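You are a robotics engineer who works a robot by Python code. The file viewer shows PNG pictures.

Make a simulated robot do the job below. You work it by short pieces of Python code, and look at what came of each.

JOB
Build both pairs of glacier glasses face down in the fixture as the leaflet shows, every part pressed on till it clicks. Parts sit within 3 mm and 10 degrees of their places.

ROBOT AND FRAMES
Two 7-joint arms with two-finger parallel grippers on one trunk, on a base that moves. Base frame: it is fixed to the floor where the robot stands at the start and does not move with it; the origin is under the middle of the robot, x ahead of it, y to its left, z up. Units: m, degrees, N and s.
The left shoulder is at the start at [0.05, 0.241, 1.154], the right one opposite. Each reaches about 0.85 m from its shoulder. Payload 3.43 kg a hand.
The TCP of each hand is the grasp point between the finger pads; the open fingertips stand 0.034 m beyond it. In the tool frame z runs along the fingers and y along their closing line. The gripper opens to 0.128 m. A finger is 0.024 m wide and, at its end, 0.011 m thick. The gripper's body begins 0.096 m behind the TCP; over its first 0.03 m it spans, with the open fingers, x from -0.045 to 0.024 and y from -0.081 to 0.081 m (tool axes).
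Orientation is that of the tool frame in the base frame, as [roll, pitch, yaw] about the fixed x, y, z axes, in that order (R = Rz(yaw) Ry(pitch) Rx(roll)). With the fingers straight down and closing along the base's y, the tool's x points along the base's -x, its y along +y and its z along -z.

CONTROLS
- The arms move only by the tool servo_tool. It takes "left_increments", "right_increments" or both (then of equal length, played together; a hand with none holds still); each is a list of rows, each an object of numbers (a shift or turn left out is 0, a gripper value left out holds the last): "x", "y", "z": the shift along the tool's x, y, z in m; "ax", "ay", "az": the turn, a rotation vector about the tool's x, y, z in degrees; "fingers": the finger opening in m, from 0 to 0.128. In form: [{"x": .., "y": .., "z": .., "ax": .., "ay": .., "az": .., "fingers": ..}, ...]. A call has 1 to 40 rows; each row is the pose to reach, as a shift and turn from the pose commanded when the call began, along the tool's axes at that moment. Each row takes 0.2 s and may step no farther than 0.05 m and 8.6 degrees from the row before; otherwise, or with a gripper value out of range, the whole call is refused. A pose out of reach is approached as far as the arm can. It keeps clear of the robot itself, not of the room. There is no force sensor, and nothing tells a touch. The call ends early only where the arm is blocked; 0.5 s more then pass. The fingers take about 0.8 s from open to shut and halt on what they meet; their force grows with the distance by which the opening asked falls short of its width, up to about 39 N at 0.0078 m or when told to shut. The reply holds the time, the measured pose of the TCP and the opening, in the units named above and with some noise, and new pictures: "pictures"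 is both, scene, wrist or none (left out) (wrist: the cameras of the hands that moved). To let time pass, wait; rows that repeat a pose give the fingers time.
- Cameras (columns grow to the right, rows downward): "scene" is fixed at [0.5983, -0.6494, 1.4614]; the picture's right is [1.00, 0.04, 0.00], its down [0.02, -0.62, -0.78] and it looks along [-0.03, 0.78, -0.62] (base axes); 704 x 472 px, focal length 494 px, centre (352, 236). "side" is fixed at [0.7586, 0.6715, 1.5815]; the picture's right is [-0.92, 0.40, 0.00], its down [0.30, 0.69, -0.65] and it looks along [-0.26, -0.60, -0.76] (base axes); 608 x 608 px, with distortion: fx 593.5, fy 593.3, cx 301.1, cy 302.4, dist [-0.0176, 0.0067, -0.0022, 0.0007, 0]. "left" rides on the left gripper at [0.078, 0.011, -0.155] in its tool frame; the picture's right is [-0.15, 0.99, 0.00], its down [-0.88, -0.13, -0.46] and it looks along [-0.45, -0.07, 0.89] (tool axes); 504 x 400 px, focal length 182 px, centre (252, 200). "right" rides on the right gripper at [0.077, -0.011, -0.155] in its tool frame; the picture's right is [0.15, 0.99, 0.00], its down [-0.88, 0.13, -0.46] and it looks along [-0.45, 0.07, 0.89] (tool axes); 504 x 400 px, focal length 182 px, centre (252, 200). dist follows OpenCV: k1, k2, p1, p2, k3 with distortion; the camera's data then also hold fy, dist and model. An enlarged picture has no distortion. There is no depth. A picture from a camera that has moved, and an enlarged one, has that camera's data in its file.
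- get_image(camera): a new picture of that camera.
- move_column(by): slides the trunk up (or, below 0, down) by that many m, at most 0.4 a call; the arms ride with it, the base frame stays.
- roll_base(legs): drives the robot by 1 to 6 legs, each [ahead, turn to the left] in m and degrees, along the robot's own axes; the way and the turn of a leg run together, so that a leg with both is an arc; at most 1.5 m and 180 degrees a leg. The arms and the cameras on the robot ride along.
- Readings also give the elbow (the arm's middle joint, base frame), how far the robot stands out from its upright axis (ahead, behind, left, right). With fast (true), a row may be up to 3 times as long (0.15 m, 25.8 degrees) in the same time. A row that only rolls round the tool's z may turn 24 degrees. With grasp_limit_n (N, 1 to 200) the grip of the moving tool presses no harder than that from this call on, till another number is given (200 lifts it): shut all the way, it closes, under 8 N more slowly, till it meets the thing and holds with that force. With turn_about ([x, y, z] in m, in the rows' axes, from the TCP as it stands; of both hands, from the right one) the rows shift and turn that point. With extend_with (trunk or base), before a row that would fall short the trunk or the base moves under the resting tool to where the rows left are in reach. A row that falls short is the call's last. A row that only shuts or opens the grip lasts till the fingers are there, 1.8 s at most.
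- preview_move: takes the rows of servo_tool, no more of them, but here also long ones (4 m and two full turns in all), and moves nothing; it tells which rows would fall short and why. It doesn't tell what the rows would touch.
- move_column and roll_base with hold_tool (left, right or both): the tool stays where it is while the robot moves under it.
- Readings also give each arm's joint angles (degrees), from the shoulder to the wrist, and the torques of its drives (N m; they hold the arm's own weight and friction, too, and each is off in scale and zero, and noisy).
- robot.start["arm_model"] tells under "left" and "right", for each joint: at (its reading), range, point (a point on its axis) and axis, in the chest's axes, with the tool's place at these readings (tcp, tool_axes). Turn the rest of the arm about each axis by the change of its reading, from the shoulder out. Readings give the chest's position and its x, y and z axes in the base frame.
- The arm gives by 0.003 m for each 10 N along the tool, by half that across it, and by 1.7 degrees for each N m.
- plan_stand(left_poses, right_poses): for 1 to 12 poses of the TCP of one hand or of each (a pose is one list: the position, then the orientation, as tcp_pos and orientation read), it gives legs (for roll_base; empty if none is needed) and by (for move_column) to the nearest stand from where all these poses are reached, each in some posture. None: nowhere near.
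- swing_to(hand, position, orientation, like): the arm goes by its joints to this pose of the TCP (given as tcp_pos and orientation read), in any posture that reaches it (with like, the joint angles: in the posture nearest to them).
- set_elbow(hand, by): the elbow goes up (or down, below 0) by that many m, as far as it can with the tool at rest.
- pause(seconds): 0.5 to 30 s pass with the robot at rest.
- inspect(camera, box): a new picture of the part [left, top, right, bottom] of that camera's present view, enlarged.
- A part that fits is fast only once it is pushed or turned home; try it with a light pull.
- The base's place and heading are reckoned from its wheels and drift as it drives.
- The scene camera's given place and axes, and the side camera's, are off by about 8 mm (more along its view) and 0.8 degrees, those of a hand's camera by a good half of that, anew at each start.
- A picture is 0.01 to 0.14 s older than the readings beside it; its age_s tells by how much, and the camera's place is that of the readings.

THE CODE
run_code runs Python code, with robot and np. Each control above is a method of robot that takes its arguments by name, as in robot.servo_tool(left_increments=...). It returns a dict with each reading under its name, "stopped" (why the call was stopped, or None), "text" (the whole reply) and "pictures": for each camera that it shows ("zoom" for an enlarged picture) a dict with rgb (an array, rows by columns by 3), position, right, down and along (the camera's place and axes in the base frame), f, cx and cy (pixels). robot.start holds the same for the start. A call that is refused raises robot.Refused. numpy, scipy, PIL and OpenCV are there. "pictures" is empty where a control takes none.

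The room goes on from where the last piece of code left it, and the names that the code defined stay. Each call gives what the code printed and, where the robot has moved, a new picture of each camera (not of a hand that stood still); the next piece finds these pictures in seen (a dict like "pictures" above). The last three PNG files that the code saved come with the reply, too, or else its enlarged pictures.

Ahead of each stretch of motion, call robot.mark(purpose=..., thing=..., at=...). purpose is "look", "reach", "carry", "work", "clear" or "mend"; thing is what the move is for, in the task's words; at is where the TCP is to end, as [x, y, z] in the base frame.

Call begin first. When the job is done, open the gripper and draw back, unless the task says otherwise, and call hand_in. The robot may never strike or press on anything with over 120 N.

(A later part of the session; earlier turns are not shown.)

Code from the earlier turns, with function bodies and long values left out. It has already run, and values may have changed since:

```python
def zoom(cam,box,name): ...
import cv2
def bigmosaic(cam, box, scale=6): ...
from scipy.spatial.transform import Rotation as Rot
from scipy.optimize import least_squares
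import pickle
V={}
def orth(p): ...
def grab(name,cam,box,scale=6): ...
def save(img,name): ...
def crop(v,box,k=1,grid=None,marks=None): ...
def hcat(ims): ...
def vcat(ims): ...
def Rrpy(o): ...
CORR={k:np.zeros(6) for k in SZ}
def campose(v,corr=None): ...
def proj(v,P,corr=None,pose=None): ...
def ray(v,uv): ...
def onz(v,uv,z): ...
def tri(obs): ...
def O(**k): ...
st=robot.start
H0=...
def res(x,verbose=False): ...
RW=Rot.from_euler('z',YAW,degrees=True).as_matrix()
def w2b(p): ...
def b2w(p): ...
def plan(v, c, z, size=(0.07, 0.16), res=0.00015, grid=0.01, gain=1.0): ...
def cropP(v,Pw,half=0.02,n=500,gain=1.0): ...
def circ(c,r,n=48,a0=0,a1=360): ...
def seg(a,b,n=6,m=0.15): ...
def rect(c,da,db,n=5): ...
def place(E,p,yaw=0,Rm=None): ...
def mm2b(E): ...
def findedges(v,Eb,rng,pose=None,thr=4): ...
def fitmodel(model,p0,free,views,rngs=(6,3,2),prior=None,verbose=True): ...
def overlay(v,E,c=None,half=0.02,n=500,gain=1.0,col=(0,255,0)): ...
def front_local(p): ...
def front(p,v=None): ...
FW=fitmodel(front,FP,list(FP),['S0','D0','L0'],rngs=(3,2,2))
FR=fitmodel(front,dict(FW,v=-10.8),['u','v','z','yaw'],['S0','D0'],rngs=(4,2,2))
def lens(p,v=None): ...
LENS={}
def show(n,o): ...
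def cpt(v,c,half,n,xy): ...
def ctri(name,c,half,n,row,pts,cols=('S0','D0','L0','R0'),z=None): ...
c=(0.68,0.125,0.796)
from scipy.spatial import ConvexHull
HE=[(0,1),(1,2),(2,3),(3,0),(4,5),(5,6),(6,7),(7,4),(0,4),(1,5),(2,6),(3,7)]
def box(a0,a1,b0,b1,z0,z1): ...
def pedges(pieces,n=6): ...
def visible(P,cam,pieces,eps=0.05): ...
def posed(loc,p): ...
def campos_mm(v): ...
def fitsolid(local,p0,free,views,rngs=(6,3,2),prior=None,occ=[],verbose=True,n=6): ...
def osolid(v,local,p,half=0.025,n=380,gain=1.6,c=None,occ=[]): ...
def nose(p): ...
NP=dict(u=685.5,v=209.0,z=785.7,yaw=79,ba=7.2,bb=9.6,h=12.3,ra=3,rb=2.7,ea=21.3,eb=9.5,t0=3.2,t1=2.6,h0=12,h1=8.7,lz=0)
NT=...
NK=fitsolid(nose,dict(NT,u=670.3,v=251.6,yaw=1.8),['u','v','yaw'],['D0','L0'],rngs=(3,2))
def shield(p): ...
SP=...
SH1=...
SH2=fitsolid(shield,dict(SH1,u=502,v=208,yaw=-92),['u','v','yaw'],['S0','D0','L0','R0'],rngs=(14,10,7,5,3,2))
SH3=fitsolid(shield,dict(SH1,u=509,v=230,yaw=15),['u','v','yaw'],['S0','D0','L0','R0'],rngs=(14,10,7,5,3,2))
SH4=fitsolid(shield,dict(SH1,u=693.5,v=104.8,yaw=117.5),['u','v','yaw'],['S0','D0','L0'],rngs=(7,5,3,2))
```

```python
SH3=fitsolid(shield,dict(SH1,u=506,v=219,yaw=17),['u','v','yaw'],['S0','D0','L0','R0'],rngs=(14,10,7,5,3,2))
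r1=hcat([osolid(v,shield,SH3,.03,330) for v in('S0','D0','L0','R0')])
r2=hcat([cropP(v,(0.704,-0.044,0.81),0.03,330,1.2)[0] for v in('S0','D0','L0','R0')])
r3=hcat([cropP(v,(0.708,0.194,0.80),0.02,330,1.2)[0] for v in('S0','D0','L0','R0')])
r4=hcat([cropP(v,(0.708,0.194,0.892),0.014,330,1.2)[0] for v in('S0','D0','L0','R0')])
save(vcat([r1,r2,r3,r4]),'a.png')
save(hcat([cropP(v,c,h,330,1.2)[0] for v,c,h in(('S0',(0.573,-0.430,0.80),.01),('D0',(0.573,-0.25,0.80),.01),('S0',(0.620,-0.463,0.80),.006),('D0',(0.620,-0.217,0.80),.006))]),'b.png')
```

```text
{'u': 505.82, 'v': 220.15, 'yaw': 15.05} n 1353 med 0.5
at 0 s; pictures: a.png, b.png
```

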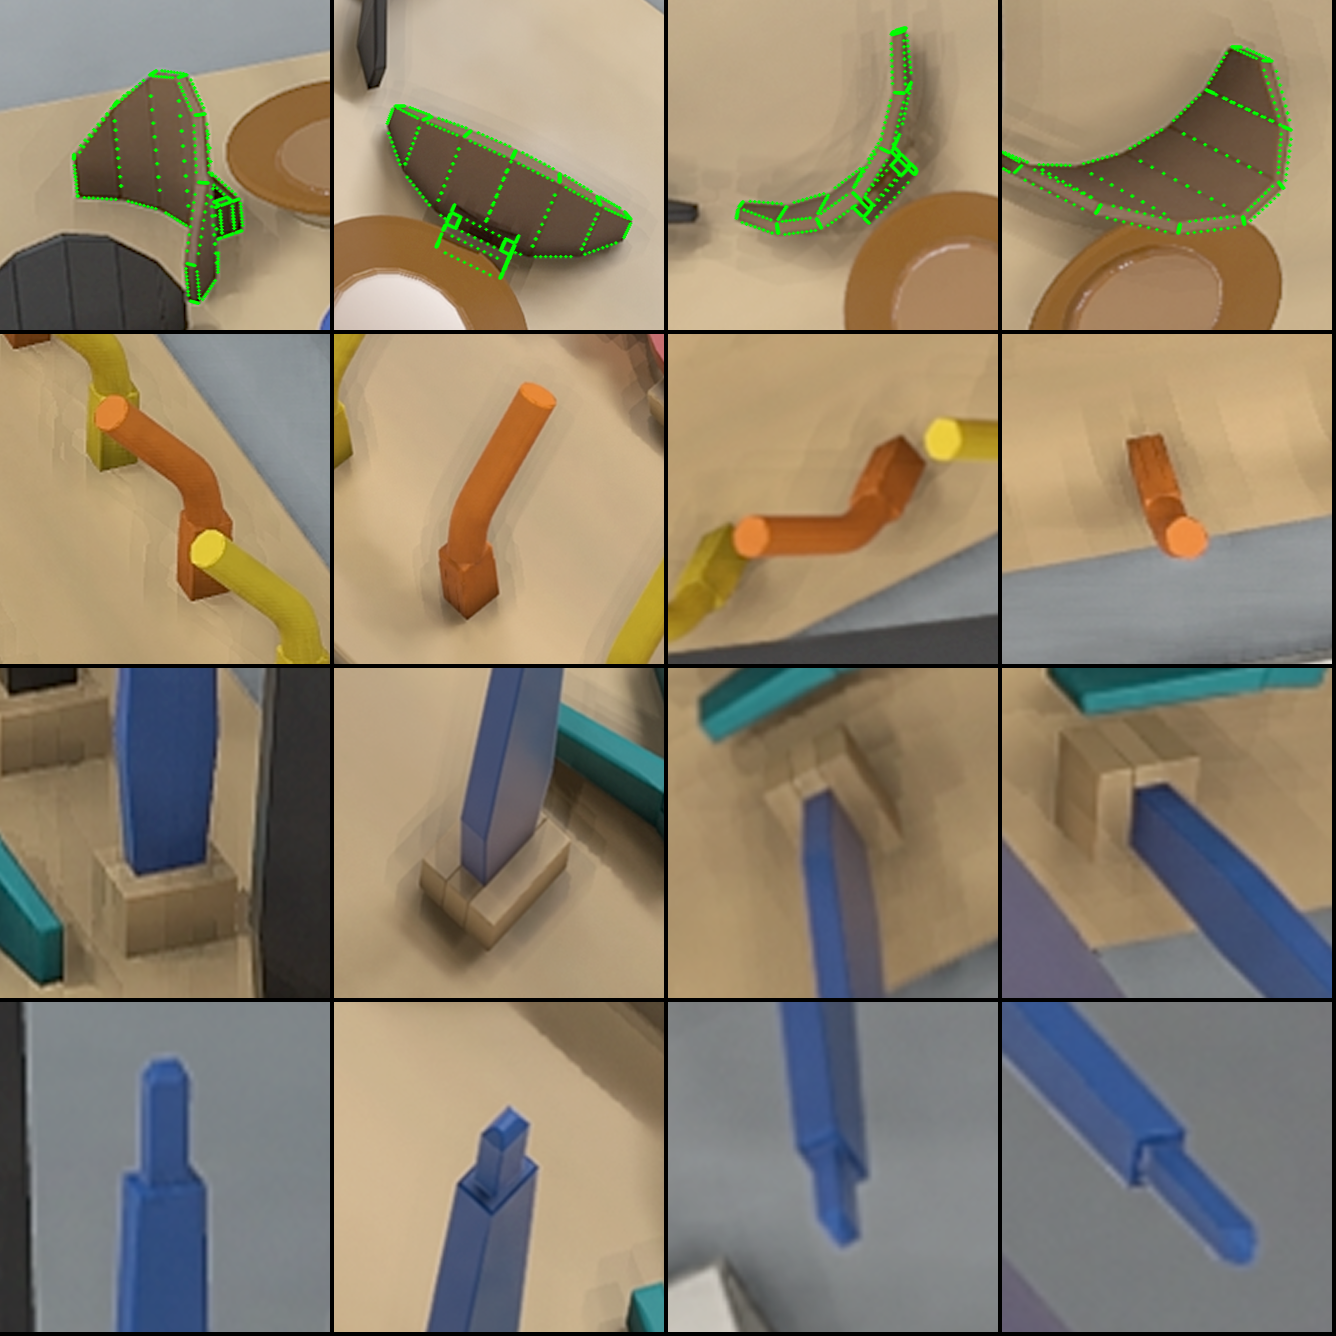

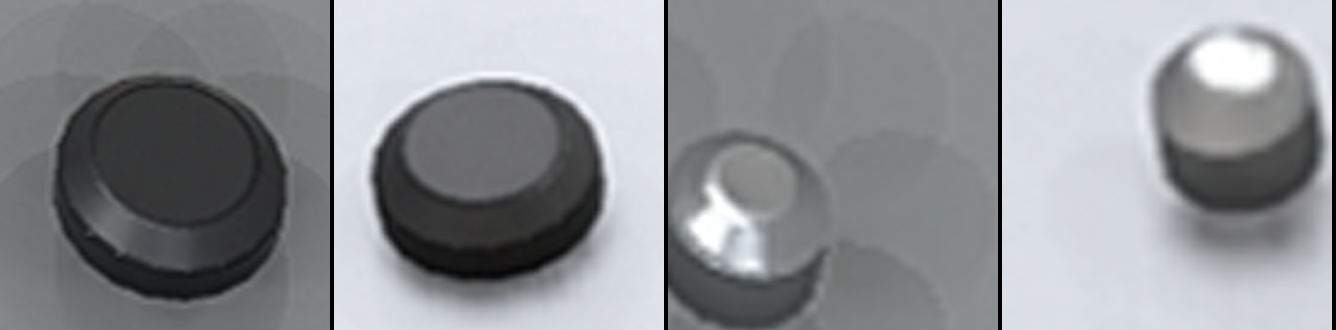

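```python
def frus(a0,b0,z0,a1,b1,z1,c0=0,c1=0): return np.array([(c0-a0/2,-b0/2,z0),(c0+a0/2,-b0/2,z0),(c0+a0/2,b0/2,z0),(c0-a0/2,b0/2,z0),(c1-a1/2,-b1/2,z1),(c1+a1/2,-b1/2,z1),(c1+a1/2,b1/2,z1),(c1-a1/2,b1/2,z1)],float)
def arm(p): # origin: lower shoulder centre
    return [frus(p['w0'],p['t0'],0,p['w1'],p['t1'],p['z1']),frus(p['w1'],p['t1'],p['z1'],p['w2'],p['t2'],p['z2']),frus(p['pw'],p['pt'],p['z2'],p['pw'],p['pt'],p['z3'])]
AP=dict(u=708.1,v=194.15,z=794.7,yaw=0,rx=0,ry=0,w0=9,w1=12,w2=6.5,t0=4,t1=4,t2=4,z1=14,z2=96,z3=106,pw=3.6,pt=2.6)
AR={}
AR['B2']=fitsolid(arm,AP,[k for k in AP],['S0','D0','L0','R0'],rngs=(4,3,2),n=10)
for n_,v_ in(('B1',104.2),('K1',149.2),('K2',239.15)):
    AR[n_]=fitsolid(arm,dict(AR['B2'],v=v_),['u','v','z','yaw','rx','ry'],['S0','D0','L0'],rngs=(3,2),n=10)
def tip(p): return [frus(p['a'],p['b'],0,p['a'],p['b'],p['h'])]
TP=dict(u=712.5,v=-44,z=786.7,yaw=0,a=7.5,b=6.5,h=16)
TI={}
c=(0.704,-0.044,0.81)
q=ctri('tipcorner',c,.03,330,1,[(193,600),(497,591),(1162,436)]) 
q=ctri('tipcorner2',c,.03,330,1,[(467,617)],z=786.7);q=ctri('tipcorner2',c,.03,330,1,[(193,600)],z=786.7);q=ctri('tipcorner2',c,.03,330,1,[(899,436)],z=786.7)
TI['O1']=fitsolid(tip,TP,['u','v','yaw','a','b','h'],['S0','D0','L0','R0'],rngs=(9,6,4,3,2))
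for n_,v_ in(('Y1',-86),('Y2',-2),('O2',40)):
    TI[n_]=fitsolid(tip,dict(TI['O1'],v=v_),['u','v','yaw'],['S0','D0','L0','R0'],rngs=(3,2))
def fsolid(p): # front's pegs; origin ring top, middle
    L=[box(p['pa']-p['pda']/2,p['pa']+p['pda']/2,-p['pdb']/2,p['pdb']/2,0,p['ph']),box(p['br0'],p['br1'],-9,9,-p['brh'],0)]
    for s in(1,-1):
        L+=[box(-p['tda']/2,p['tda']/2,s*p['tb']-p['tdb']/2,s*p['tb']+p['tdb']/2,0,p['th']),box(-p['sp'],p['sp'],s*59,s*p['spb'],-p['sph'],0)]
    return L
FS=fitsolid(fsolid,dict(FW,pa=9,pda=3,pdb=5.5,ph=4,br0=2.3,br1=16,brh=4,tda=8,tb=62,tdb=2,th=4,sp=9,spb=66,sph=5),['pa','pda','pdb','ph','br0','br1','brh','tda','tb','tdb','th','sp','spb','sph'],['S0','D0','L0'],rngs=(3,2,2),prior={k:.7 for k in['pa','pda','pdb','ph','tda','tb','tdb','th']})
save(vcat([hcat([osolid(v,arm,AR['B2'],.062,400) for v in('S0','D0')]+[osolid(v,tip,TI['O1'],.02,400) for v in('S0','D0')]),
 hcat([osolid(v,fsolid,FS,.012,400,1,c=c) for c in((642,169.2,802),(633.3,107.2,802)) for v in('S0','D0')])]),'a.png')
```

```text
{'u': 708.3, 'v': 194.28, 'z': 795.64, 'yaw': 1.04, 'rx': 0.13, 'ry': -0.08, 'w0': 8.71, 'w1': 11.67, 'w2': 6.03, 't0': 3.82, 't1': 4.06, 't2': 4.12, 'z1': 10.75, 'z2': 95.05, 'z3': 104.83, 'pw': 3.57, 'pt': 2.35} n 820 med 0.34
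{'u': 708.24, 'v': 104.02, 'z': 795.5, 'yaw': -0.92, 'rx': 0.07, 'ry': -0.04} n 616 med 0.5
{'u': 708.34, 'v': 149.15, 'z': 795.51, 'yaw': -0.36, 'rx': 0.1, 'ry': -0.1} n 632 med 0.5
{'u': 708.3, 'v': 239.33, 'z': 795.34, 'yaw': 0.27, 'rx': 0.14, 'ry': -0.12} n 622 med 0.4
tipcorner [710.7 -42.  785.2] [[-3.8, -4.3], [-4.6, 4.5], [-3.0, -1.2]]
tipcorner2 [716.9 -41.2 786.7] [[-0.0, -0.0]]
tipcorner2 [710.1 -46.4 786.7] [[-0.0, -0.0]]
tipcorner2 [710.  -41.8 786.7] [[-0.0, 0.0]]
{'u': 713.28, 'v': -44.06, 'yaw': 1.17, 'a': 7.5, 'b': 6.81, 'h': 16.61} n 192 med 0.29
{'u': 713.3, 'v': -86.04, 'yaw': 0.64} n 201 med 0.45
{'u': 713.3, 'v': -2.02, 'yaw': 1.2} n 192 med 0.49
{'u': 713.29, 'v': 39.98, 'yaw': 1.62} n 190 med 0.49
{'pa': 8.92, 'pda': 3.05, 'pdb': 5.91, 'ph': 3.54, 'br0': 2.27, 'br1': 15.71, 'brh': 4.48, 'tda': 7.91, 'tb': 61.61, 'tdb': 2.42, 'th': 3.46, 'sp': 8.75, 'spb': 65.87, 'sph': 5.19} n 877 med 0.48
at 0 s; pictures: a.png
```

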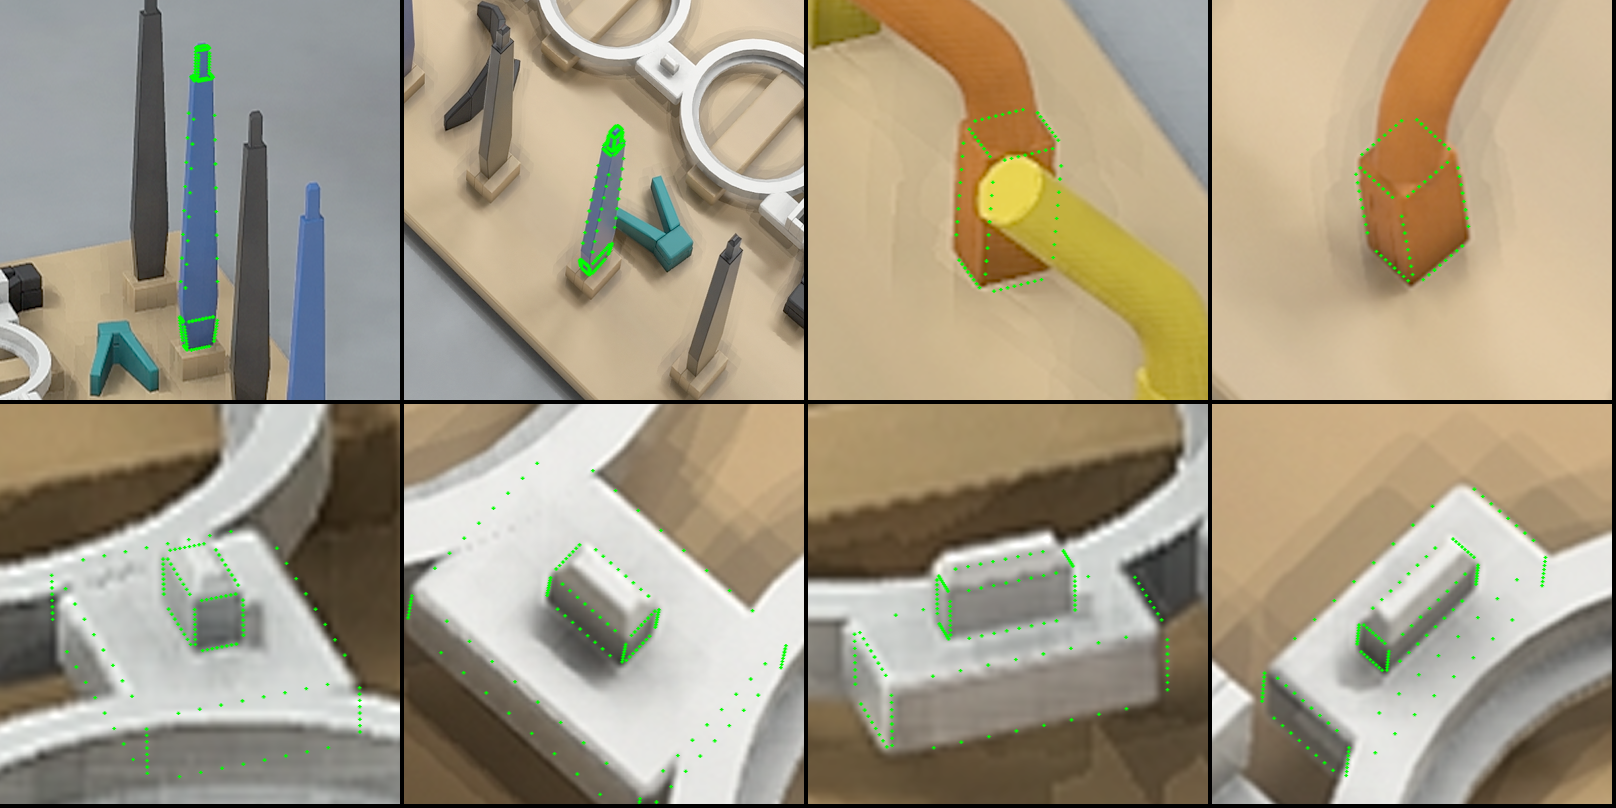

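```python
save(plan('D0',(0.562,-0.340),0.7968,res=0.00025,size=(0.16,0.39)),'a.png')
def knob(p,v=None):
    return np.vstack([circ((p['u'],p['v'],p['z']),p['r0'],30),circ((p['u'],p['v'],p['z']-p['d']),p['r1'],30)])
for n_,v_ in(('KA',-250.3),('KB',-430.2)):
    fitmodel(knob,dict(u=573,v=v_,z=801.3,r0=4.8,r1=6.8,d=2),['u','v','z','r0','r1','d'],['S0','D0'],rngs=(3,2))
def pin(p,v):
    c=campos_mm(v); a=np.degrees(np.arctan2(c[1]-p['v'],c[0]-p['u']))
    return np.vstack([circ((p['u'],p['v'],p['z0']),p['r'],14,a-75,a+75),circ((p['u'],p['v'],p['z0']+p['h']),p['r'],14,a-80,a+80)])
PIN={}
for k,(a_,b_) in enumerate([((485,172),(691,737)),((573,321),(548,613)),((300,220),(856,620)),((380,375),(712,504)),((753,623),(319,416)),((875,829),(197,311)),((542,689),(481,317)),((653,905),(358,217))]):
    c=b2w(tri(O(f1=a_,f2=b_)))*1000
    PIN[k]=fitmodel(pin,dict(u=c[0],v=c[1],z0=796.8,r=3,h=2.8),['u','v','z0','r','h'],['S0','D0'],rngs=(3,2),prior=dict(z0=.2,r=.3,h=.5))
```

```text
{'u': 573.15, 'v': -250.58, 'z': 802.08, 'r0': 5.02, 'r1': 6.76, 'd': 2.03} n 121 med 0.4
{'u': 573.27, 'v': -430.49, 'z': 802.22, 'r0': 4.94, 'r1': 6.76, 'd': 2.18} n 119 med 0.47
{'u': 616.18, 'v': -217.6, 'z0': 796.86, 'r': 2.82, 'h': 3.43} n 61 med 0.32
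{'u': 616.12, 'v': -283.58, 'z0': 796.84, 'r': 2.79, 'h': 3.44} n 60 med 0.24
{'u': 554.54, 'v': -217.57, 'z0': 796.8, 'r': 2.81, 'h': 3.44} n 60 med 0.31
{'u': 554.51, 'v': -283.58, 'z0': 796.79, 'r': 2.78, 'h': 3.45} n 60 med 0.34
{'u': 616.14, 'v': -397.62, 'z0': 796.84, 'r': 2.82, 'h': 3.51} n 61 med 0.28
{'u': 616.17, 'v': -463.65, 'z0': 796.89, 'r': 2.88, 'h': 3.55} n 61 med 0.3
{'u': 554.51, 'v': -397.61, 'z0': 796.79, 'r': 2.77, 'h': 3.47} n 61 med 0.32
{'u': 554.48, 'v': -463.57, 'z0': 796.8, 'r': 2.88, 'h': 3.52} n 61 med 0.3
at 0 s; pictures: a.png
```

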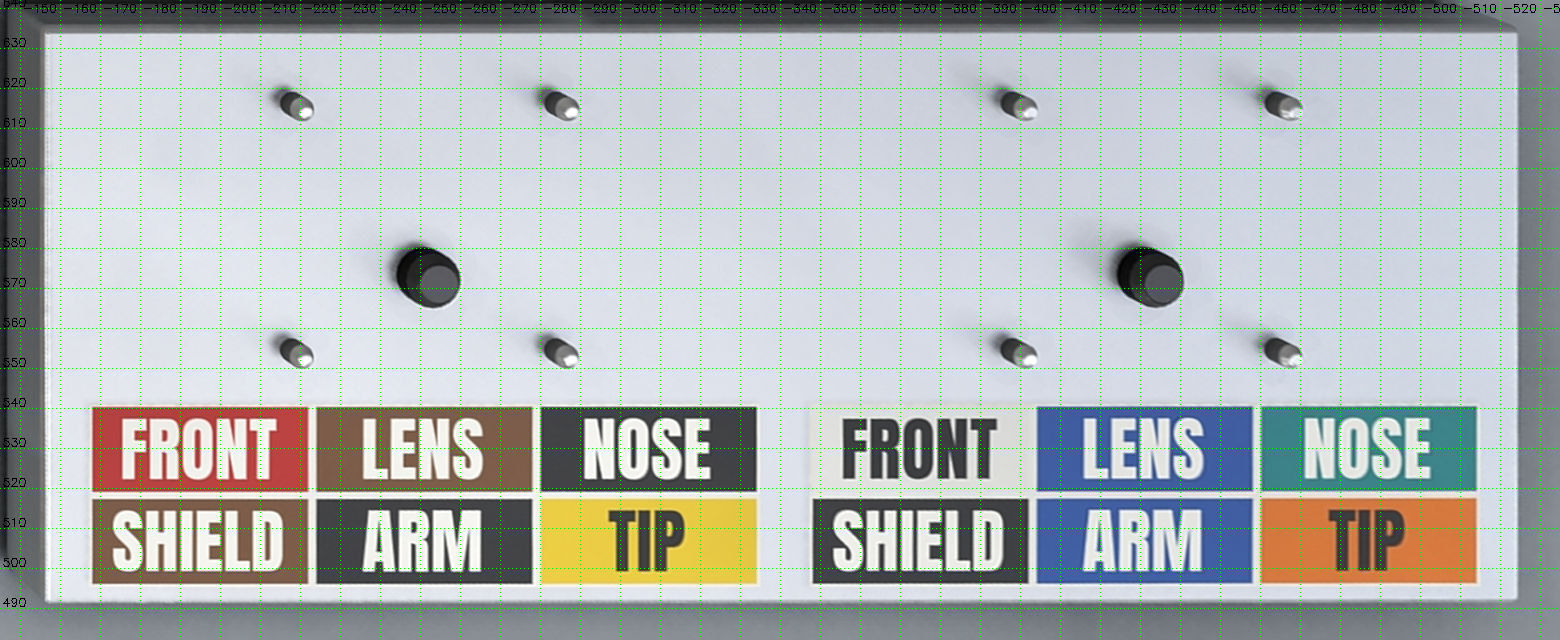

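```python
AM=st['arm_model']
def rotm(ax,t):
    K=np.array([[0,-ax[2],ax[1]],[ax[2],0,-ax[0]],[-ax[1],ax[0],0]]); return np.eye(3)+np.sin(t)*K+(1-np.cos(t))*K@K
AMn={h:dict(at=np.radians(m['at']),rng=np.radians(m['range']),pt=np.array(m['point']),ax=np.array([a/np.linalg.norm(a) for a in np.array(m['axis'])]),tcp=np.array(m['tcp']),R=np.array(m['tool_axes']).T) for h,m in AM.items()}
def fk(h,q,full=False):
    m=AMn[h]; R=np.eye(3); t=np.zeros(3); pts=[];axs=[]
    for i in range(7):
        pts.append(R@m['pt'][i]+t); axs.append(R@m['ax'][i])
        Ri=rotm(m['ax'][i],q[i]-m['at'][i]); t=t+R@(m['pt'][i]-Ri@m['pt'][i]); R=R@Ri
    p=R@m['tcp']+t; Rt=R@m['R']
    return (p,Rt,np.array(pts),np.array(axs)) if full else (p,Rt)
def ik(h,p,R,q0,it=60):
    m=AMn[h]; q=q0.copy(); mid=m['rng'].mean(1); half=(m['rng'][:,1]-m['rng'][:,0])/2
    for k in range(it):
        pp,RR,pts,axs=fk(h,q,True)
        e=np.r_[p-pp,0.3*Rot.from_matrix(R@RR.T).as_rotvec()]
        J=np.vstack([np.cross(axs,pp-pts).T,0.3*axs.T])
        Ji=J.T@np.linalg.inv(J@J.T+1e-4*np.eye(6))
        g=-((q-mid)/half)**5*0.2*(k<it-8)
        dq=Ji@e+(np.eye(7)-Ji@J)@g; dq*=min(1,0.4/np.abs(dq).max())
        q=np.clip(q+dq,m['rng'][:,0],m['rng'][:,1])
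    pp,RR=fk(h,q); err=np.linalg.norm(p-pp)+0.3*np.linalg.norm(Rot.from_matrix(R@RR.T).as_rotvec())
    return q,err,np.degrees(np.minimum(q-m['rng'][:,0],m['rng'][:,1]-q))
R0T=np.diag([-1.,1,-1])
def Rtool_w(psi): return Rot.from_euler('z',psi,degrees=True).as_matrix()@R0T
TASK=[('redF',633,-11,795,0),('whF',633,169,795,0),('seatW',585,-431,797,0),('seatR',585,-251,797,0),('K2',708,239,850,0),('K2up',708,239,940,0),('Y1',713,-86,795,0),
('sockW',604,-497,860,0),('tipW',604,-497,950,0),('LN2',561,229,795,80),('LB1',564,24,795,80),('lensW',585,-464,803,80),('noseK',670,252,790,0),('noseT',686,209,790,79),('sh1',498,107,800,0),('sh3',530,227,800,105),('sh4',682,126,800,28),('mid',560,-120,950,0)]
def evalstand(h,u0,v0,hd,zc,verbose=False):
    Rb=Rot.from_euler('z',hd,degrees=True).as_matrix(); q=AMn[h]['at'].copy(); worst=[]
    for n,u,v,z,psi in TASK:
        p=Rb.T@(np.array([u-u0,v-v0,z+34-zc])/1000); R=Rb.T@Rtool_w(psi)
        q1,e,mg=ik(h,p,R,q,40)
        if e<1e-3: q=q1
        worst.append((mg.min() if e<1e-3 else -e*1000,n,int(mg.argmin()),np.degrees(q1[3])))
        if verbose: print(n,np.round(np.degrees(q1)),round(e*1000,1),round(mg.min()),np.round(fk(h,q1,True)[2][3],2))
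    return min(worst),min(w[3] for w in worst)
m=AMn['right']; print(np.linalg.norm(m['pt'][3]-m['pt'][1]),np.linalg.norm(m['pt'][5]-m['pt'][3]))
for h,lst in(('right',[(200,110,0),(220,110,0),(200,60,15),(200,40,25),(180,40,25),(180,0,35)]),('left',[(200,-330,0),(200,-290,-21.5),(180,-290,-21.5)])):
    for s_ in lst:
        for zc in(1154,1100): print(h,s_,zc,evalstand(h,*s_,zc))
```

```text
0.3106728987214688 0.30071338513607937
right (200, 110, 0) 1154 ((np.float64(-466.1412907984058), 'lensW', 6, np.float64(84.54171982870923)), np.float64(36.74589636820392))
right (200, 110, 0) 1100 ((np.float64(-464.92095340801626), 'lensW', 6, np.float64(86.34055285281006)), np.float64(30.506858729784085))
right (220, 110, 0) 1154 ((np.float64(-463.78020030641125), 'lensW', 6, np.float64(88.58856397023057)), np.float64(46.54657003969583))
right (220, 110, 0) 1100 ((np.float64(-463.2068491034081), 'lensW', 6, np.float64(90.36581369260847)), np.float64(41.949882735087996))
right (200, 60, 15) 1154 ((np.float64(-432.8579925943435), 'lensW', 6, np.float64(101.57795182214372)), np.float64(51.98636778835891))
right (200, 60, 15) 1100 ((np.float64(-434.8241619507463), 'lensW', 6, np.float64(103.34530450633423)), np.float64(47.91154430866351))
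right (200, 40, 25) 1154 ((np.float64(-439.00874250397106), 'lensW', 6, np.float64(106.86827140272351)), np.float64(63.83350296291628))
right (200, 40, 25) 1100 ((np.float64(-442.5074070329376), 'lensW', 6, np.float64(108.65380148615877)), np.float64(60.46110395929822))
right (180, 40, 25) 1154 ((np.float64(-436.6354398000517), 'lensW', 6, np.float64(103.8025809491751)), np.float64(58.17342435938956))
right (180, 40, 25) 1100 ((np.float64(-439.19323683872045), 'lensW', 6, np.float64(105.57466524185607)), np.float64(54.52069673322311))
right (180, 0, 35) 1154 ((np.float64(-428.67206869169826), 'lensW', 6, np.float64(110.7595481028565)), np.float64(63.59120641205367))
right (180, 0, 35) 1100 ((np.float64(-433.6176753778663), 'lensW', 6, np.float64(112.56968313428914)), np.float64(60.20851741351158))
left (200, -330, 0) 1154 ((np.float64(-525.6253078750086), 'sockW', 0, np.float64(96.98144350157584)), np.float64(51.914381314934765))
left (200, -330, 0) 1100 ((np.float64(-503.3527298494806), 'sockW', 0, np.float64(94.73313668297591)), np.float64(47.83385463601974))
left (200, -290, -21.5) 1154 ((np.float64(-4.341179911975347), 'lensW', 6, np.float64(89.26333716240806)), np.float64(78.58779642766761))
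left (200, -290, -21.5) 1100 ((np.float64(-31.56002752581555), 'lensW', 6, np.float64(91.05683039645008)), np.float64(75.29629707494811))
left (180, -290, -21.5) 1154 ((np.float64(-2.770652019475953), 'lensW', 6, np.float64(86.0228440356576)), np.float64(73.81827896918095))
left (180, -290, -21.5) 1100 ((np.float64(-26.170262657889396), 'lensW', 6, np.float64(87.83218237971177)), np.float64(70.78106095465603))
at 0 s; pictures: none, as the robot has not moved
```

```python
def azv(v,p): c=campos_mm(v); return np.degrees(np.arctan2(c[1]-p['v'],c[0]-p['u']))
def lens2(p,v):
    a=azv(v,p); return np.vstack([circ((p['u'],p['v'],p['z']-p['t']),p['r'],30,a-70,a+70),circ((p['u'],p['v'],p['z']),p['r'],30,a+110,a+250)])
for n in LENS:
    LENS[n]=fitmodel(lens2,dict(LENS[n],z=796.8,t=1.8,r=22.8),['u','v','z','r','t'],['S0','D0']+([] if n=='LB1' else['L0','R0']),rngs=(3,2))
def ledge(p,v):
    a=azv(v,p); c=np.array([p['u'],p['v'],p['z']])
    return np.vstack([circ(c-[0,0,p['d']],23.25,20,a+130,a+230),circ(c-[0,0,p['d']],p['rl'],20,a+130,a+230),circ(c-[0,0,p['H']],p['rl'],20,a+130,a+230),circ(c-[0,0,p['H']],27,12,a-30,a+30)])
lp=fitmodel(ledge,dict(u=633.26,v=136.17,z=800.75,d=4,rl=21.3,H=6),['d','rl','H'],['S0','D0','L0'],rngs=(3,2))
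save(hcat([overlay(v,ledge(lp,v),(633,136,798),0.03,480) for v in('S0','D0','L0')]),'a.png')
TASK=[('mid',560,100,950,-90),('redF',633,-11,795,-180),('whF',633,169,795,-180),('seatW',585,-431,797,-180),('seatR',585,-251,797,-180),('K2',708,239,850,-180),('K2up',708,239,940,-180),('Y1',713,-86,795,-180),
('sockW',604,-497,860,-180),('tipW',604,-497,950,-180),('lensW',585,-464,803,-90),('LN2',561,229,795,-110),('LB1',564,24,795,-90),('noseK',670,252,790,-178),('noseT',686,209,790,-101),('sh1',498,107,800,-180),('sh2',498,182,800,-180),('sh3',530,227,800,-75),('sh4',682,126,800,-152)]
print(evalstand('right',190,55,16,1154,True))
for q in((690,203),(612,190),(830,225),(890,235)): print(onz('R0f',q,0.40))
```

```text
{'u': 563.79, 'v': 24.23, 'z': 796.59, 'r': 22.84, 't': 0.99} n 125 med 0.23
{'u': 561.24, 'v': 97.17, 'z': 796.59, 'r': 22.77, 't': 1.17} n 237 med 0.25
{'u': 561.22, 'v': 163.16, 'z': 796.57, 'r': 22.75, 't': 1.2} n 245 med 0.25
{'u': 561.18, 'v': 229.19, 'z': 796.55, 'r': 22.77, 't': 1.27} n 238 med 0.26
{'d': 4.42, 'rl': 21.23, 'H': 5.99} n 188 med 0.48
mid [110.  25. -99. 112. -73.  83.  11.] 0.0 32 [ 0.32 -0.35  0.1 ]
redF [  85.   46. -101.  112.  -99.   78.   84.] 0.0 32 [ 0.28 -0.45 -0.02]
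whF [  85.   12. -100.   85.  -94.   79.   90.] 0.0 35 [ 0.36 -0.29 -0.03]
seatW [ 65. 109. -90. 106. -88.  66.  13.] 0.0 38 [-0.03 -0.54  0.04]
seatR [  54.   94.  -74.  127. -101.   73.   51.] 0.0 17 [ 0.05 -0.55  0.01]
K2 [ 88.  -5. -94.  50. -90.  86.  70.] 0.0 18 [ 0.36 -0.2  -0.01]
K2up [100.  -5. -97.  49. -77.  90.  69.] 0.0 18 [ 0.35 -0.19  0.05]
Y1 [ 83.  54. -96.  99. -96.  79.  63.] 0.0 36 [ 0.25 -0.48 -0.03]
sockW [ 64. 110. -78.  93. -82.  77.  -1.] 0.0 37 [-0.03 -0.54  0.04]
tipW [ 43. 117. -54.  92. -70.  82.  -4.] 0.0 30 [-0.03 -0.52  0.1 ]
lensW [ 41. 112. -74. 101. -78.  57. -86.] 0.0 35 [-0.01 -0.54  0.08]
LN2 [ 82.   1. -97.  85. -98.  83.  31.] 0.0 24 [ 0.36 -0.23 -0.05]
LB1 [  83.   40. -101.  122. -102.   80.   10.] 0.0 22 [ 0.3  -0.42 -0.03]
noseK [ 82.  -6. -97.  54. -93.  81.  75.] 0.0 17 [ 0.35 -0.19 -0.04]
noseT [ 83.   3. -98.  63. -92.  79.  -2.] 0.0 26 [ 0.36 -0.24 -0.04]
sh1 [  86.   20. -103.  119. -101.   80.  117.] 0.0 25 [ 0.35 -0.33 -0.03]
sh2 [  87.    6. -103.  105.  -96.   78.  115.] 0.0 29 [ 0.36 -0.26 -0.02]
sh3 [  87.    0. -102.   90.  -93.   78.    2.] 0.0 23 [ 0.36 -0.22 -0.02]
sh4 [  86.   19. -100.   83.  -92.   79.   53.] 0.0 36 [ 0.35 -0.32 -0.02]
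((np.float64(16.673996933795543), 'seatR', 3, np.float64(127.32600306620445)), np.float64(48.67036558020909))
[ 0.1735 -0.0804  0.4   ]
[ 0.1745 -0.1793  0.4   ]
[0.1703 0.1015 0.4   ]
[0.1695 0.1815 0.4   ]
at 0 s; pictures: a.png
```

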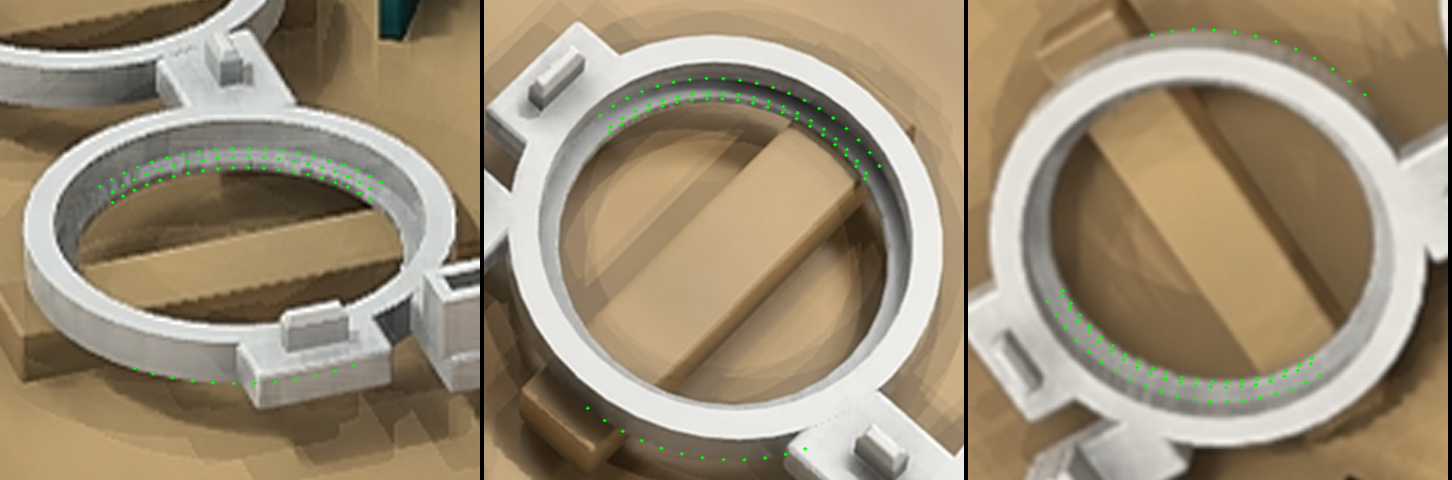

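```python
for q in((342,166),(274,56),(432,218)): print(onz('D0',np.array(q)*6,0.0))
print(onz('S0',(106*6,252*6),0.0))
save(cv2.resize(V['D0']['img'][0:1500,1500:3648],None,fx=0.4,fy=0.4,interpolation=cv2.INTER_AREA),'a.png')
pickle.dump(dict(CORR=CORR,FW=FW,FR=FR,LENS=LENS,NT=NT,NK=NK,SH=[SH1,SH2,SH3,SH4],AR=AR,TI=TI,FS=FS),open('meas.pkl','wb'))
```

```text
[-0.2667 -1.2228  0.    ]
[-0.3638 -2.2605  0.    ]
[-0.4453 -0.7703  0.    ]
[-0.5758  1.0434  0.    ]
at 0 s; pictures: a.png
```

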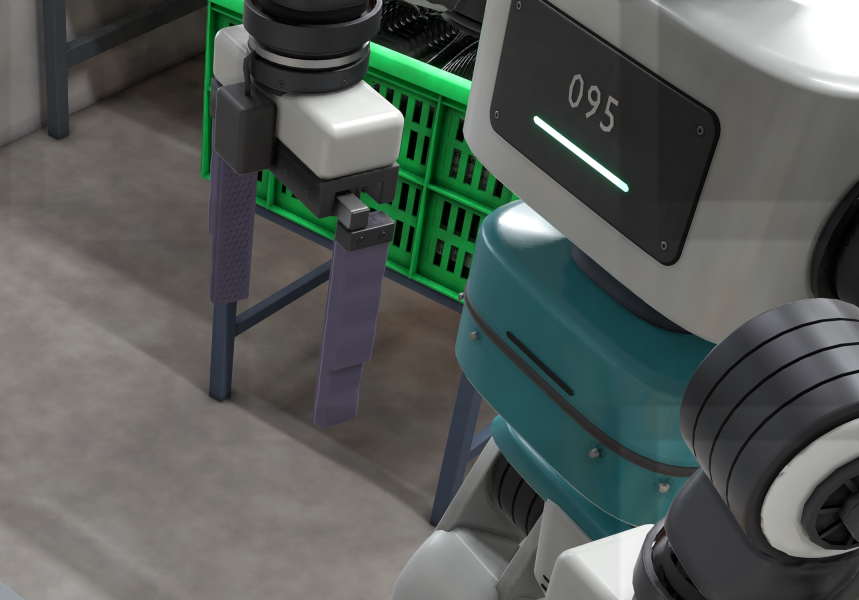

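```python
robot.mark(purpose='reach',thing='red front',at=[0.434,0.367,1.099])
r=robot.roll_base(legs=[[0,38],[0.193,0]])
print(r['text'])
LAST=r
```

```text
t: 7.8
left_tcp_pos: [0.2064, 0.7116, 1.0762]
left_orientation: [-180.0, 0.0, -142.4]
left_gripper_width: 0.128
left_joint angles: [-22.1, 122.5, 25.6, 91.7, 119.9, -89.0, 14.9]
left_joint torques: [8.42, 8.17, 4.7, -3.07, -0.05, -0.03, 0.05]
left_elbow: [-0.0643, 0.5808, 1.3085]
right_tcp_pos: [0.4131, 0.3536, 1.0992]
right_orientation: [179.9, 0.0, -142.4]
right_gripper_width: 0.1278
right_joint angles: [108.9, 7.3, -77.7, 90.7, -70.5, 103.7, -92.0]
right_joint torques: [11.4, 1.54, 5.44, -2.42, -0.06, 0.24, 0.02]
right_elbow: [0.5659, 0.1081, 1.2617]
trunk travel left (down, up): [-0.325, 0.076]
robot x, y, heading: [0.1326, 0.1001, 37.7]
stands out: [0.472, 0.28, 0.566, 0.318]
chest position: [0.1348, 0.1049, 1.1531]
chest axes: [[0.7925, 0.6099, 0.0], [-0.6099, 0.7925, 0.0], [0.0, 0.0, 1.0]]
stopped in leg 2: the robot was blocked (the scanner: something stands in the base's way); the commanded pose is now the measured one
at 8 s; pictures: scene, right, left, side
```

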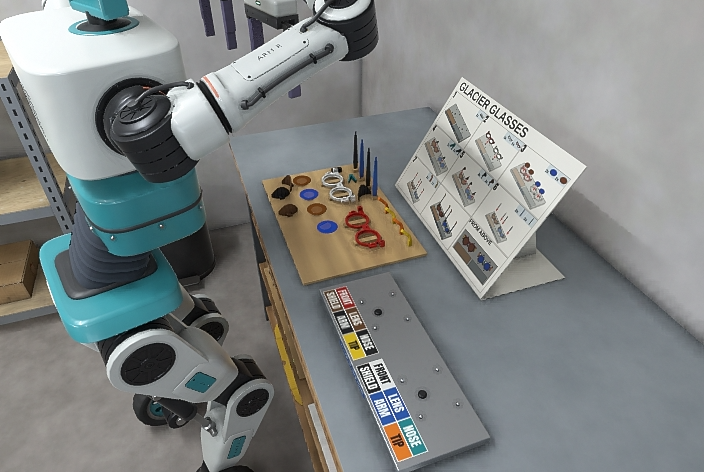

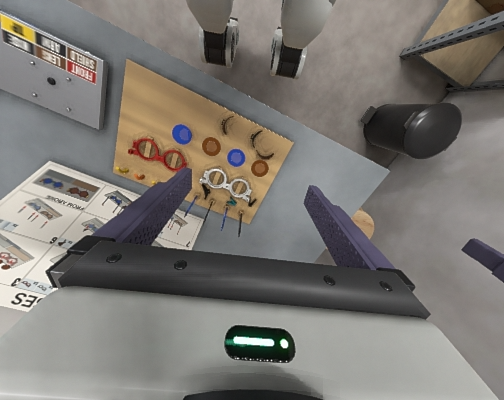

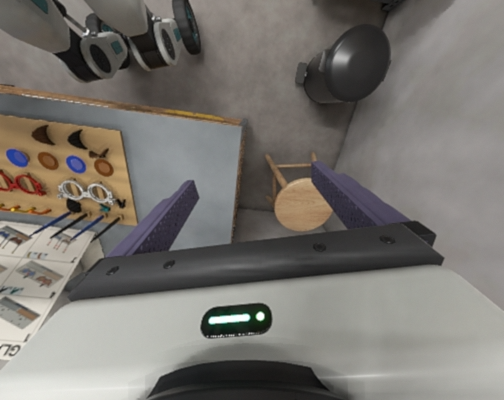

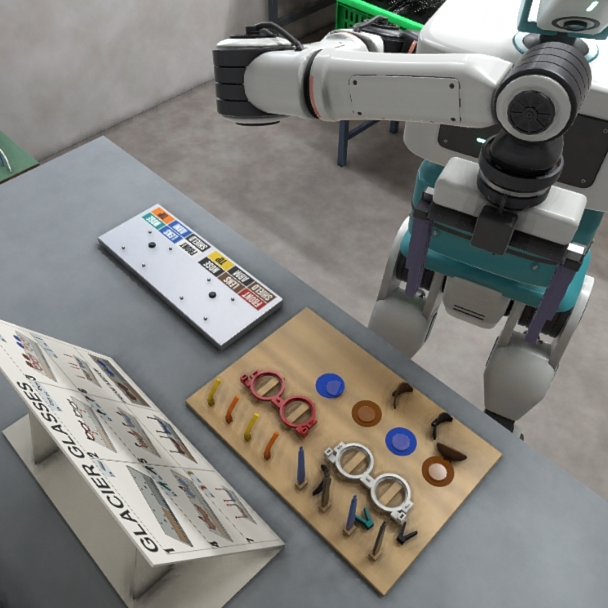

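```python
print(evalstand('right',164,48,16.1,1153,False))
# label cells, measured from the fixed cameras
def cells(p,v=None):
    E=[]
    for g,vc in enumerate((-250.6,-430.6)):
        for i in(0,1):
            for j in(-1,0,1):
                if g==1 and i==0 and j==1: continue
                E.append(rect((p['u']+(0.5-i)*p['pu'],vc+p['dv']+j*p['pv'],p['z']),p['cu'],p['cv'],6))
    return np.vstack(E)
CP=fitmodel(cells,dict(u=518.3,dv=0,z=796.9,pu=22.8,pv=56,cu=21,cv=54),['u','dv','z','pu','pv','cu','cv'],['S0','D0'],rngs=(2,2))
MAP={'labels':cells(CP),'frontW':front(FW),'frontR':front(FR)}
for n in LENS: MAP[n]=circ((LENS[n]['u'],LENS[n]['v'],796.0),23.0,40)
for i,vc in enumerate((-250.6,-430.6)): MAP['knob%d'%i]=circ((573.2,vc,802.15),5.0,16)
SOL={'NT':(nose,NT),'NK':(nose,NK),'SH1':(shield,SH1),'SH2':(shield,SH2),'SH3':(shield,SH3),'SH4':(shield,SH4)}
for n in AR: SOL[n]=(arm,AR[n])
for n in TI: SOL[n]=(tip,TI[n])
def mapedges(v,keys=None,occ=[]):
    c=campos_mm(v); E=[MAP[k] for k in MAP if keys is None or k in keys]
    for k,(m,p) in SOL.items():
        if keys is None or k in keys:
            pcs=posed(m(p),p); e=pedges(pcs,3); E.append(e[visible(e[:,:3],c,pcs)])
    E=np.vstack(E)
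    if occ: E=E[visible(E[:,:3],c,occ)]
    return E
def drawmap(v,E,k=1.0):
    vv=V[v]; im=cv2.resize(vv['img'],None,fx=k,fy=k,interpolation=cv2.INTER_AREA)
    for q in (proj(v,mm2b(E)[:,:3])+0.5)*k-0.5:
        if np.all(np.abs(q)<1e4): cv2.circle(im,(int(q[0]*16),int(q[1]*16)),14,(0,255,0),-1,cv2.LINE_AA,4)
    return im
grab('R1','right',[0,10,300,240])
save(drawmap('R1',mapedges('R1'),0.7),'a.png')
```

```text
((np.float64(12.144706228638192), 'K2up', 1, np.float64(33.732410574795246)), np.float64(33.732410574795246))
{'u': 518.14, 'dv': 0.04, 'z': 797.25, 'pu': 23.05, 'pv': 56.01, 'cu': 21.25, 'cv': 53.95} n 535 med 0.23
at 8 s; pictures: a.png
```

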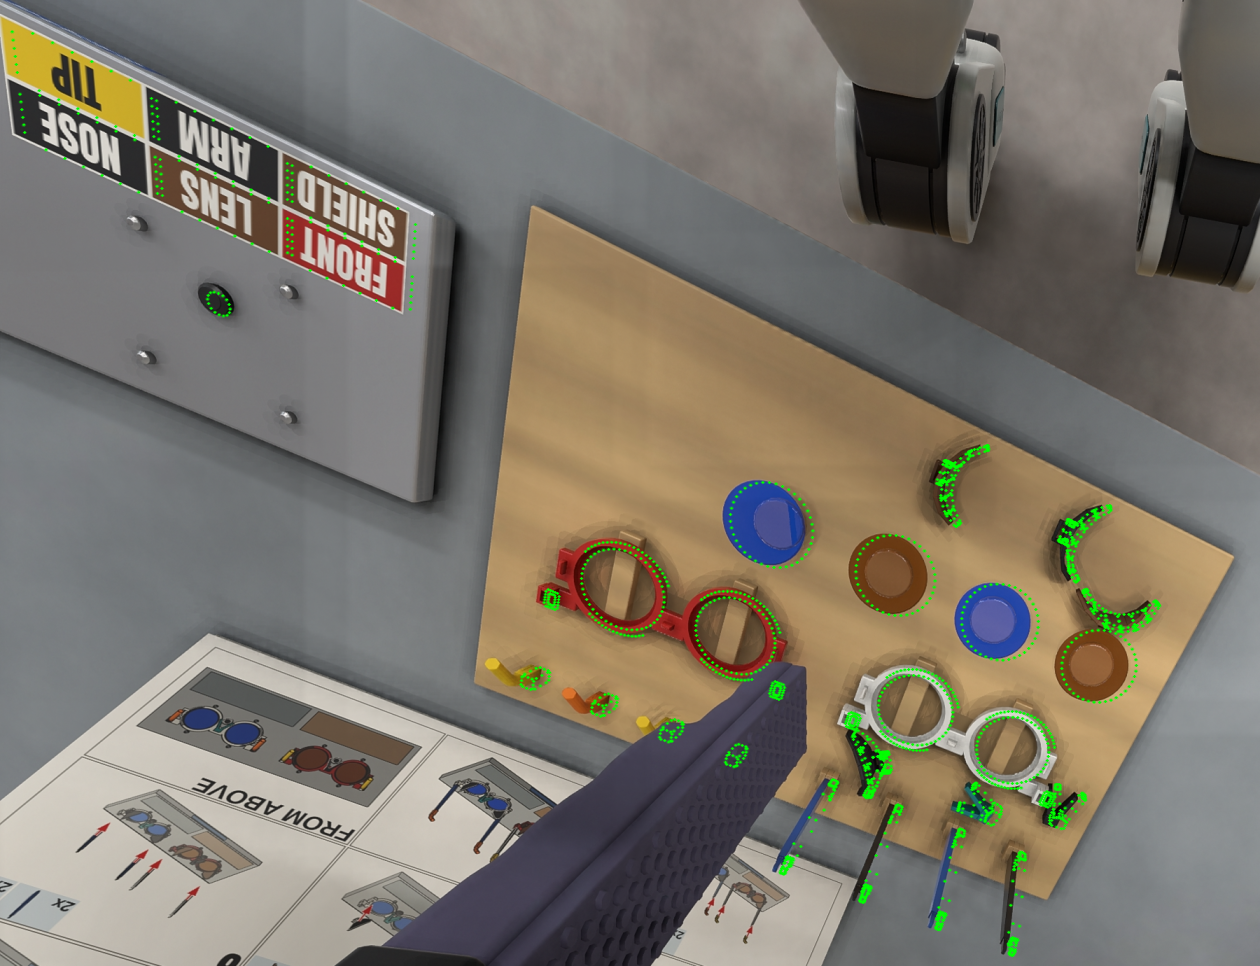

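```python
def T4(R,p): T=np.eye(4); T[:3,:3]=R; T[:3,3]=p; return T
inv=np.linalg.inv
WB=T4(RW,np.zeros(3))  # work -> base
def camT(v): p,R=campose(v); return T4(R.T,p)
def setcam(v,T): V[v]['fit']=(T[:3,3].copy(),T[:3,:3].T.copy())
def nomT(v): return T4(V[v]['R'].T,V[v]['pos'])
def readT(r,h='right'): return T4(Rrpy(r[h+'_orientation']),r[h+'_tcp_pos'])
def dT(x): return T4(Rot.from_rotvec(x[3:]).as_matrix(),x[:3])
def locate(v,E,rngs=(12,8,5,3,2),sp=0.005,sr=1.0,verbose=True):
    Eb=mm2b(E); T0=camT(v); x=np.zeros(6)
    def pose(x): T=T0@dT(x); return T[:3,3],T[:3,:3].T
    for rng in rngs:
        uv,n,ok=findedges(v,Eb,rng,pose=pose(x))
        f=lambda x: np.r_[((proj(v,Eb[ok,:3],pose=pose(x))-uv[ok])*n[ok]).sum(1),x[:3]/sp,x[3:]/np.radians(sr)]
        s=least_squares(f,x,loss='cauchy',f_scale=max(0.6,rng/4),x_scale=1e-3); x=s.x
    setcam(v,T0@dT(x))
    if verbose: print('locate',v,'n',ok.sum(),'med %.2f'%np.median(np.abs(s.fun)),'inl %.2f'%np.mean(np.abs(s.fun)<1),'moved',np.round(x[:3]*1000,1),np.round(np.degrees(x[3:]),2))
    return camT(v)
def pw(T):
    Tw=inv(WB)@T; e=Rot.from_matrix(Tw[:3,:3]@R0T).as_euler('xyz',degrees=True)
    return np.r_[(Tw[:3,3]+0.034*Tw[:3,2])*1000,e]   # fingertip centre (mm), tilt about u, v, psi
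XN=inv(readT(LAST))@nomT('R1'); XN0=inv(readT(st))@nomT('R0'); print(XN[:3,3]*1000,XN0[:3,3]*1000,np.degrees(Rot.from_matrix(XN[:3,:3].T@XN0[:3,:3]).as_rotvec()))
X=inv(T4(H0['right'][1],H0['right'][0]))@camT('R0'); print('X',X)
C=locate('R1',mapedges('R1'))
print(pw(C@inv(X)),pw(readT(LAST)))
grab('S1','scene',[200,0,420,130]); grab('D1','side',[380,170,608,370])
def fingers(w,t=11,L=34):
    out=[]
    for s in(1,-1):
        y0=s*w/2
        out+=[box(-12,12,y0,y0+s*t,-8,L),box(-12,12,y0,y0+s*(t+5),-90,-8)]
    return out
def tool2w(pcs,T):
    Tw=inv(WB)@T; return [h@Tw[:3,:3].T+Tw[:3,3]*1000 for h in pcs]
T=C@inv(X); F=tool2w(fingers(127.8),T)
ims=[]
for v in('D1','R1'):
    for i in(0,2):
        e=pedges([F[i]],12); ims.append(overlay(v,e,F[i][4:].mean(0),0.025,400,1.5))
save(hcat(ims),'a.png')
```

```text
[  77.8479  -10.8373 -155.6192] [  78.0814  -10.4614 -157.5185] [0.089  0.1342 0.0365]
X [[ 0.1473 -0.8804 -0.4507  0.0795]
 [ 0.9891  0.1298  0.0698 -0.0105]
 [-0.0029 -0.456   0.89   -0.1542]
 [ 0.      0.      0.      1.    ]]
locate R1 n 1885 med 0.25 inl 0.89 moved [ 3.1  0.7 -0.6] [-0.01  0.21 -0.16]
[ 513.0772  181.2002 1066.023     0.0927   -0.1019   16.3097] [ 513.9339  177.651  1065.2001    0.1       0.       16.1   ]
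at 8 s; pictures: a.png
```

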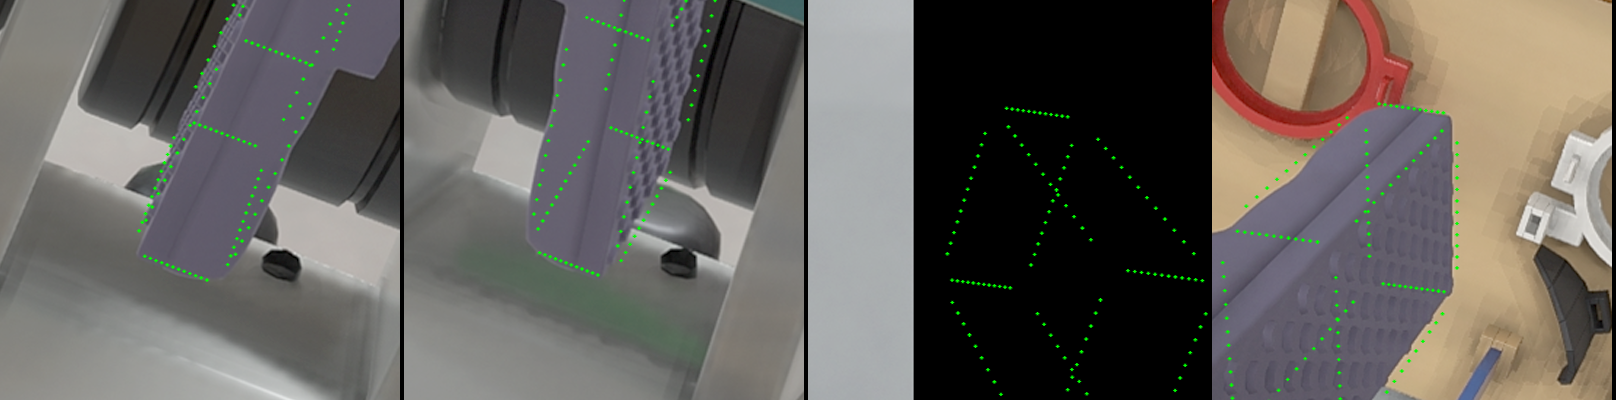

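```python
TC=C@inv(X); GRIP=127.8; LOG=[]
def poseW(u,v,z,psi,ru=0,rv=0):
    R=Rot.from_euler('xyz',[ru,rv,psi],degrees=True).as_matrix()@R0T
    return WB@T4(R,np.array([u,v,z])/1000-0.034*R[:,2])
PSI=16.3
def curW():
    c=pw(TC); c[5]=PSI+((c[5]-PSI+180)%360-180); return np.array([c[0],c[1],c[2],c[5],c[3],c[4],GRIP])
def pathrows(wps,vmax=40,wmax=8.3,blend=25,slow=None,minrows=2):
    P=[curW()]
    for w in wps:
        q=P[-1].copy(); q[4:6]=0
        for k,val in w.items(): q[['u','v','z','psi','ru','rv','g'].index(k)]=val
        P.append(q)
    P=np.array(P)
    ln=lambda d: max(np.linalg.norm(d[:3]),abs(d[3])*vmax/wmax,1e-6)
    pts=[P[0]]
    for i in range(1,len(P)-1):
        a,b=P[i-1]-P[i],P[i+1]-P[i]
        A=P[i]+a*min(0.5,blend/ln(a)); B=P[i]+b*min(0.5,blend/ln(b))
        pts+=list(np.linspace(pts[-1],A,30)[1:])+[(1-t)**2*A+2*t*(1-t)*P[i]+t*t*B for t in np.linspace(0,1,20)[1:]]
    pts+=list(np.linspace(pts[-1],P[-1],30)[1:]); pts=np.array(pts)
    s=np.r_[0,np.cumsum([ln(d) for d in np.diff(pts,axis=0)])]
    acc=vmax/2.5
    ss=np.linspace(0,s[-1],400); mid=(ss[1:]+ss[:-1])/2
    vel=np.minimum(vmax,np.minimum(np.sqrt(2*acc*mid),np.sqrt(2*acc*0.7*(s[-1]-mid))))
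    t=np.r_[0,np.cumsum(np.diff(ss)/vel)]; n=max(minrows,int(np.ceil(t[-1])))
    si=np.interp(np.linspace(0,t[-1],n+1)[1:],t,ss)
    return np.stack([np.interp(si,s,pts[:,k]) for k in range(7)],1)
def torows(Q,grip=True):
    rows=[]; Ti=inv(TC); prev=np.zeros(3)
    for q in Q:
        D=Ti@poseW(*q[:6]); rv=np.degrees(Rot.from_matrix(D[:3,:3]).as_rotvec())
        a=np.linalg.norm(rv)
        if a>90 and rv@prev<0: rv=rv*(a-360)/a
        prev=rv
        row=dict(x=D[0,3],y=D[1,3],z=D[2,3],ax=rv[0],ay=rv[1],az=rv[2])
        if grip: row['fingers']=float(np.clip(q[6]/1000,0,0.128))
        rows.append({k:round(float(x),6) for k,x in row.items()})
    return rows
def run(Q,grip=True,**kw):
    global TC,GRIP,PSI,LAST
    r=robot.servo_tool(right_increments=torows(Q,grip),**kw)
    TC=poseW(*Q[-1][:6]); PSI=Q[-1][3]; GRIP=Q[-1][6]; LAST=r
    print('t',r['t'],'rows',len(Q),'aim',np.round(Q[-1][:4],1),'read',np.round(pw(DD@readT(r)),1),'w',r['right_gripper_width'],'q',r['right_joint angles'],'stopped:',r['stopped'])
    return r
def go(*wps,preview=False,kw={},**k):
    Q=pathrows(wps,**k); grip=any('g' in w for w in wps)
    if preview: print(len(Q),robot.preview_move(right_increments=torows(Q,grip))['text']); return Q
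    return run(Q,grip,**kw)
def mark(purpose,thing,u,v,z): robot.mark(purpose=purpose,thing=thing,at=[round(float(x),4) for x in poseW(u,v,z,0)[:3,3]])
DD=TC@inv(readT(LAST))
W1=[dict(u=560,v=110,z=1010,psi=-70,g=44),dict(u=633.3,v=-10.8,z=880,psi=-180),dict(z=822)]
Q=go(*W1,preview=True); print(np.round(Q[::3],1))
```

```text
28 every row is in reach
[[ 514.3  179.4 1064.6   14.1    0.1   -0.1  125.7]
 [ 525.9  161.7 1050.7   -7.3    0.1   -0.1  104.9]
 [ 539.2  141.5 1034.8  -31.8    0.    -0.    81.1]
 [ 552.5  121.4 1018.9  -56.2    0.    -0.    57.4]
 [ 567.1   98.3  997.4  -80.7    0.     0.    44. ]
 [ 583.4   71.4  968.5 -105.2    0.     0.    44. ]
 [ 599.7   44.5  939.5 -129.6    0.     0.    44. ]
 [ 616.    17.7  910.6 -154.1    0.     0.    44. ]
 [ 632.2   -8.9  877.3 -178.3    0.     0.    44. ]
 [ 633.3  -10.8  822.  -180.     0.     0.    44. ]]
at 8 s; pictures: scene, side
```

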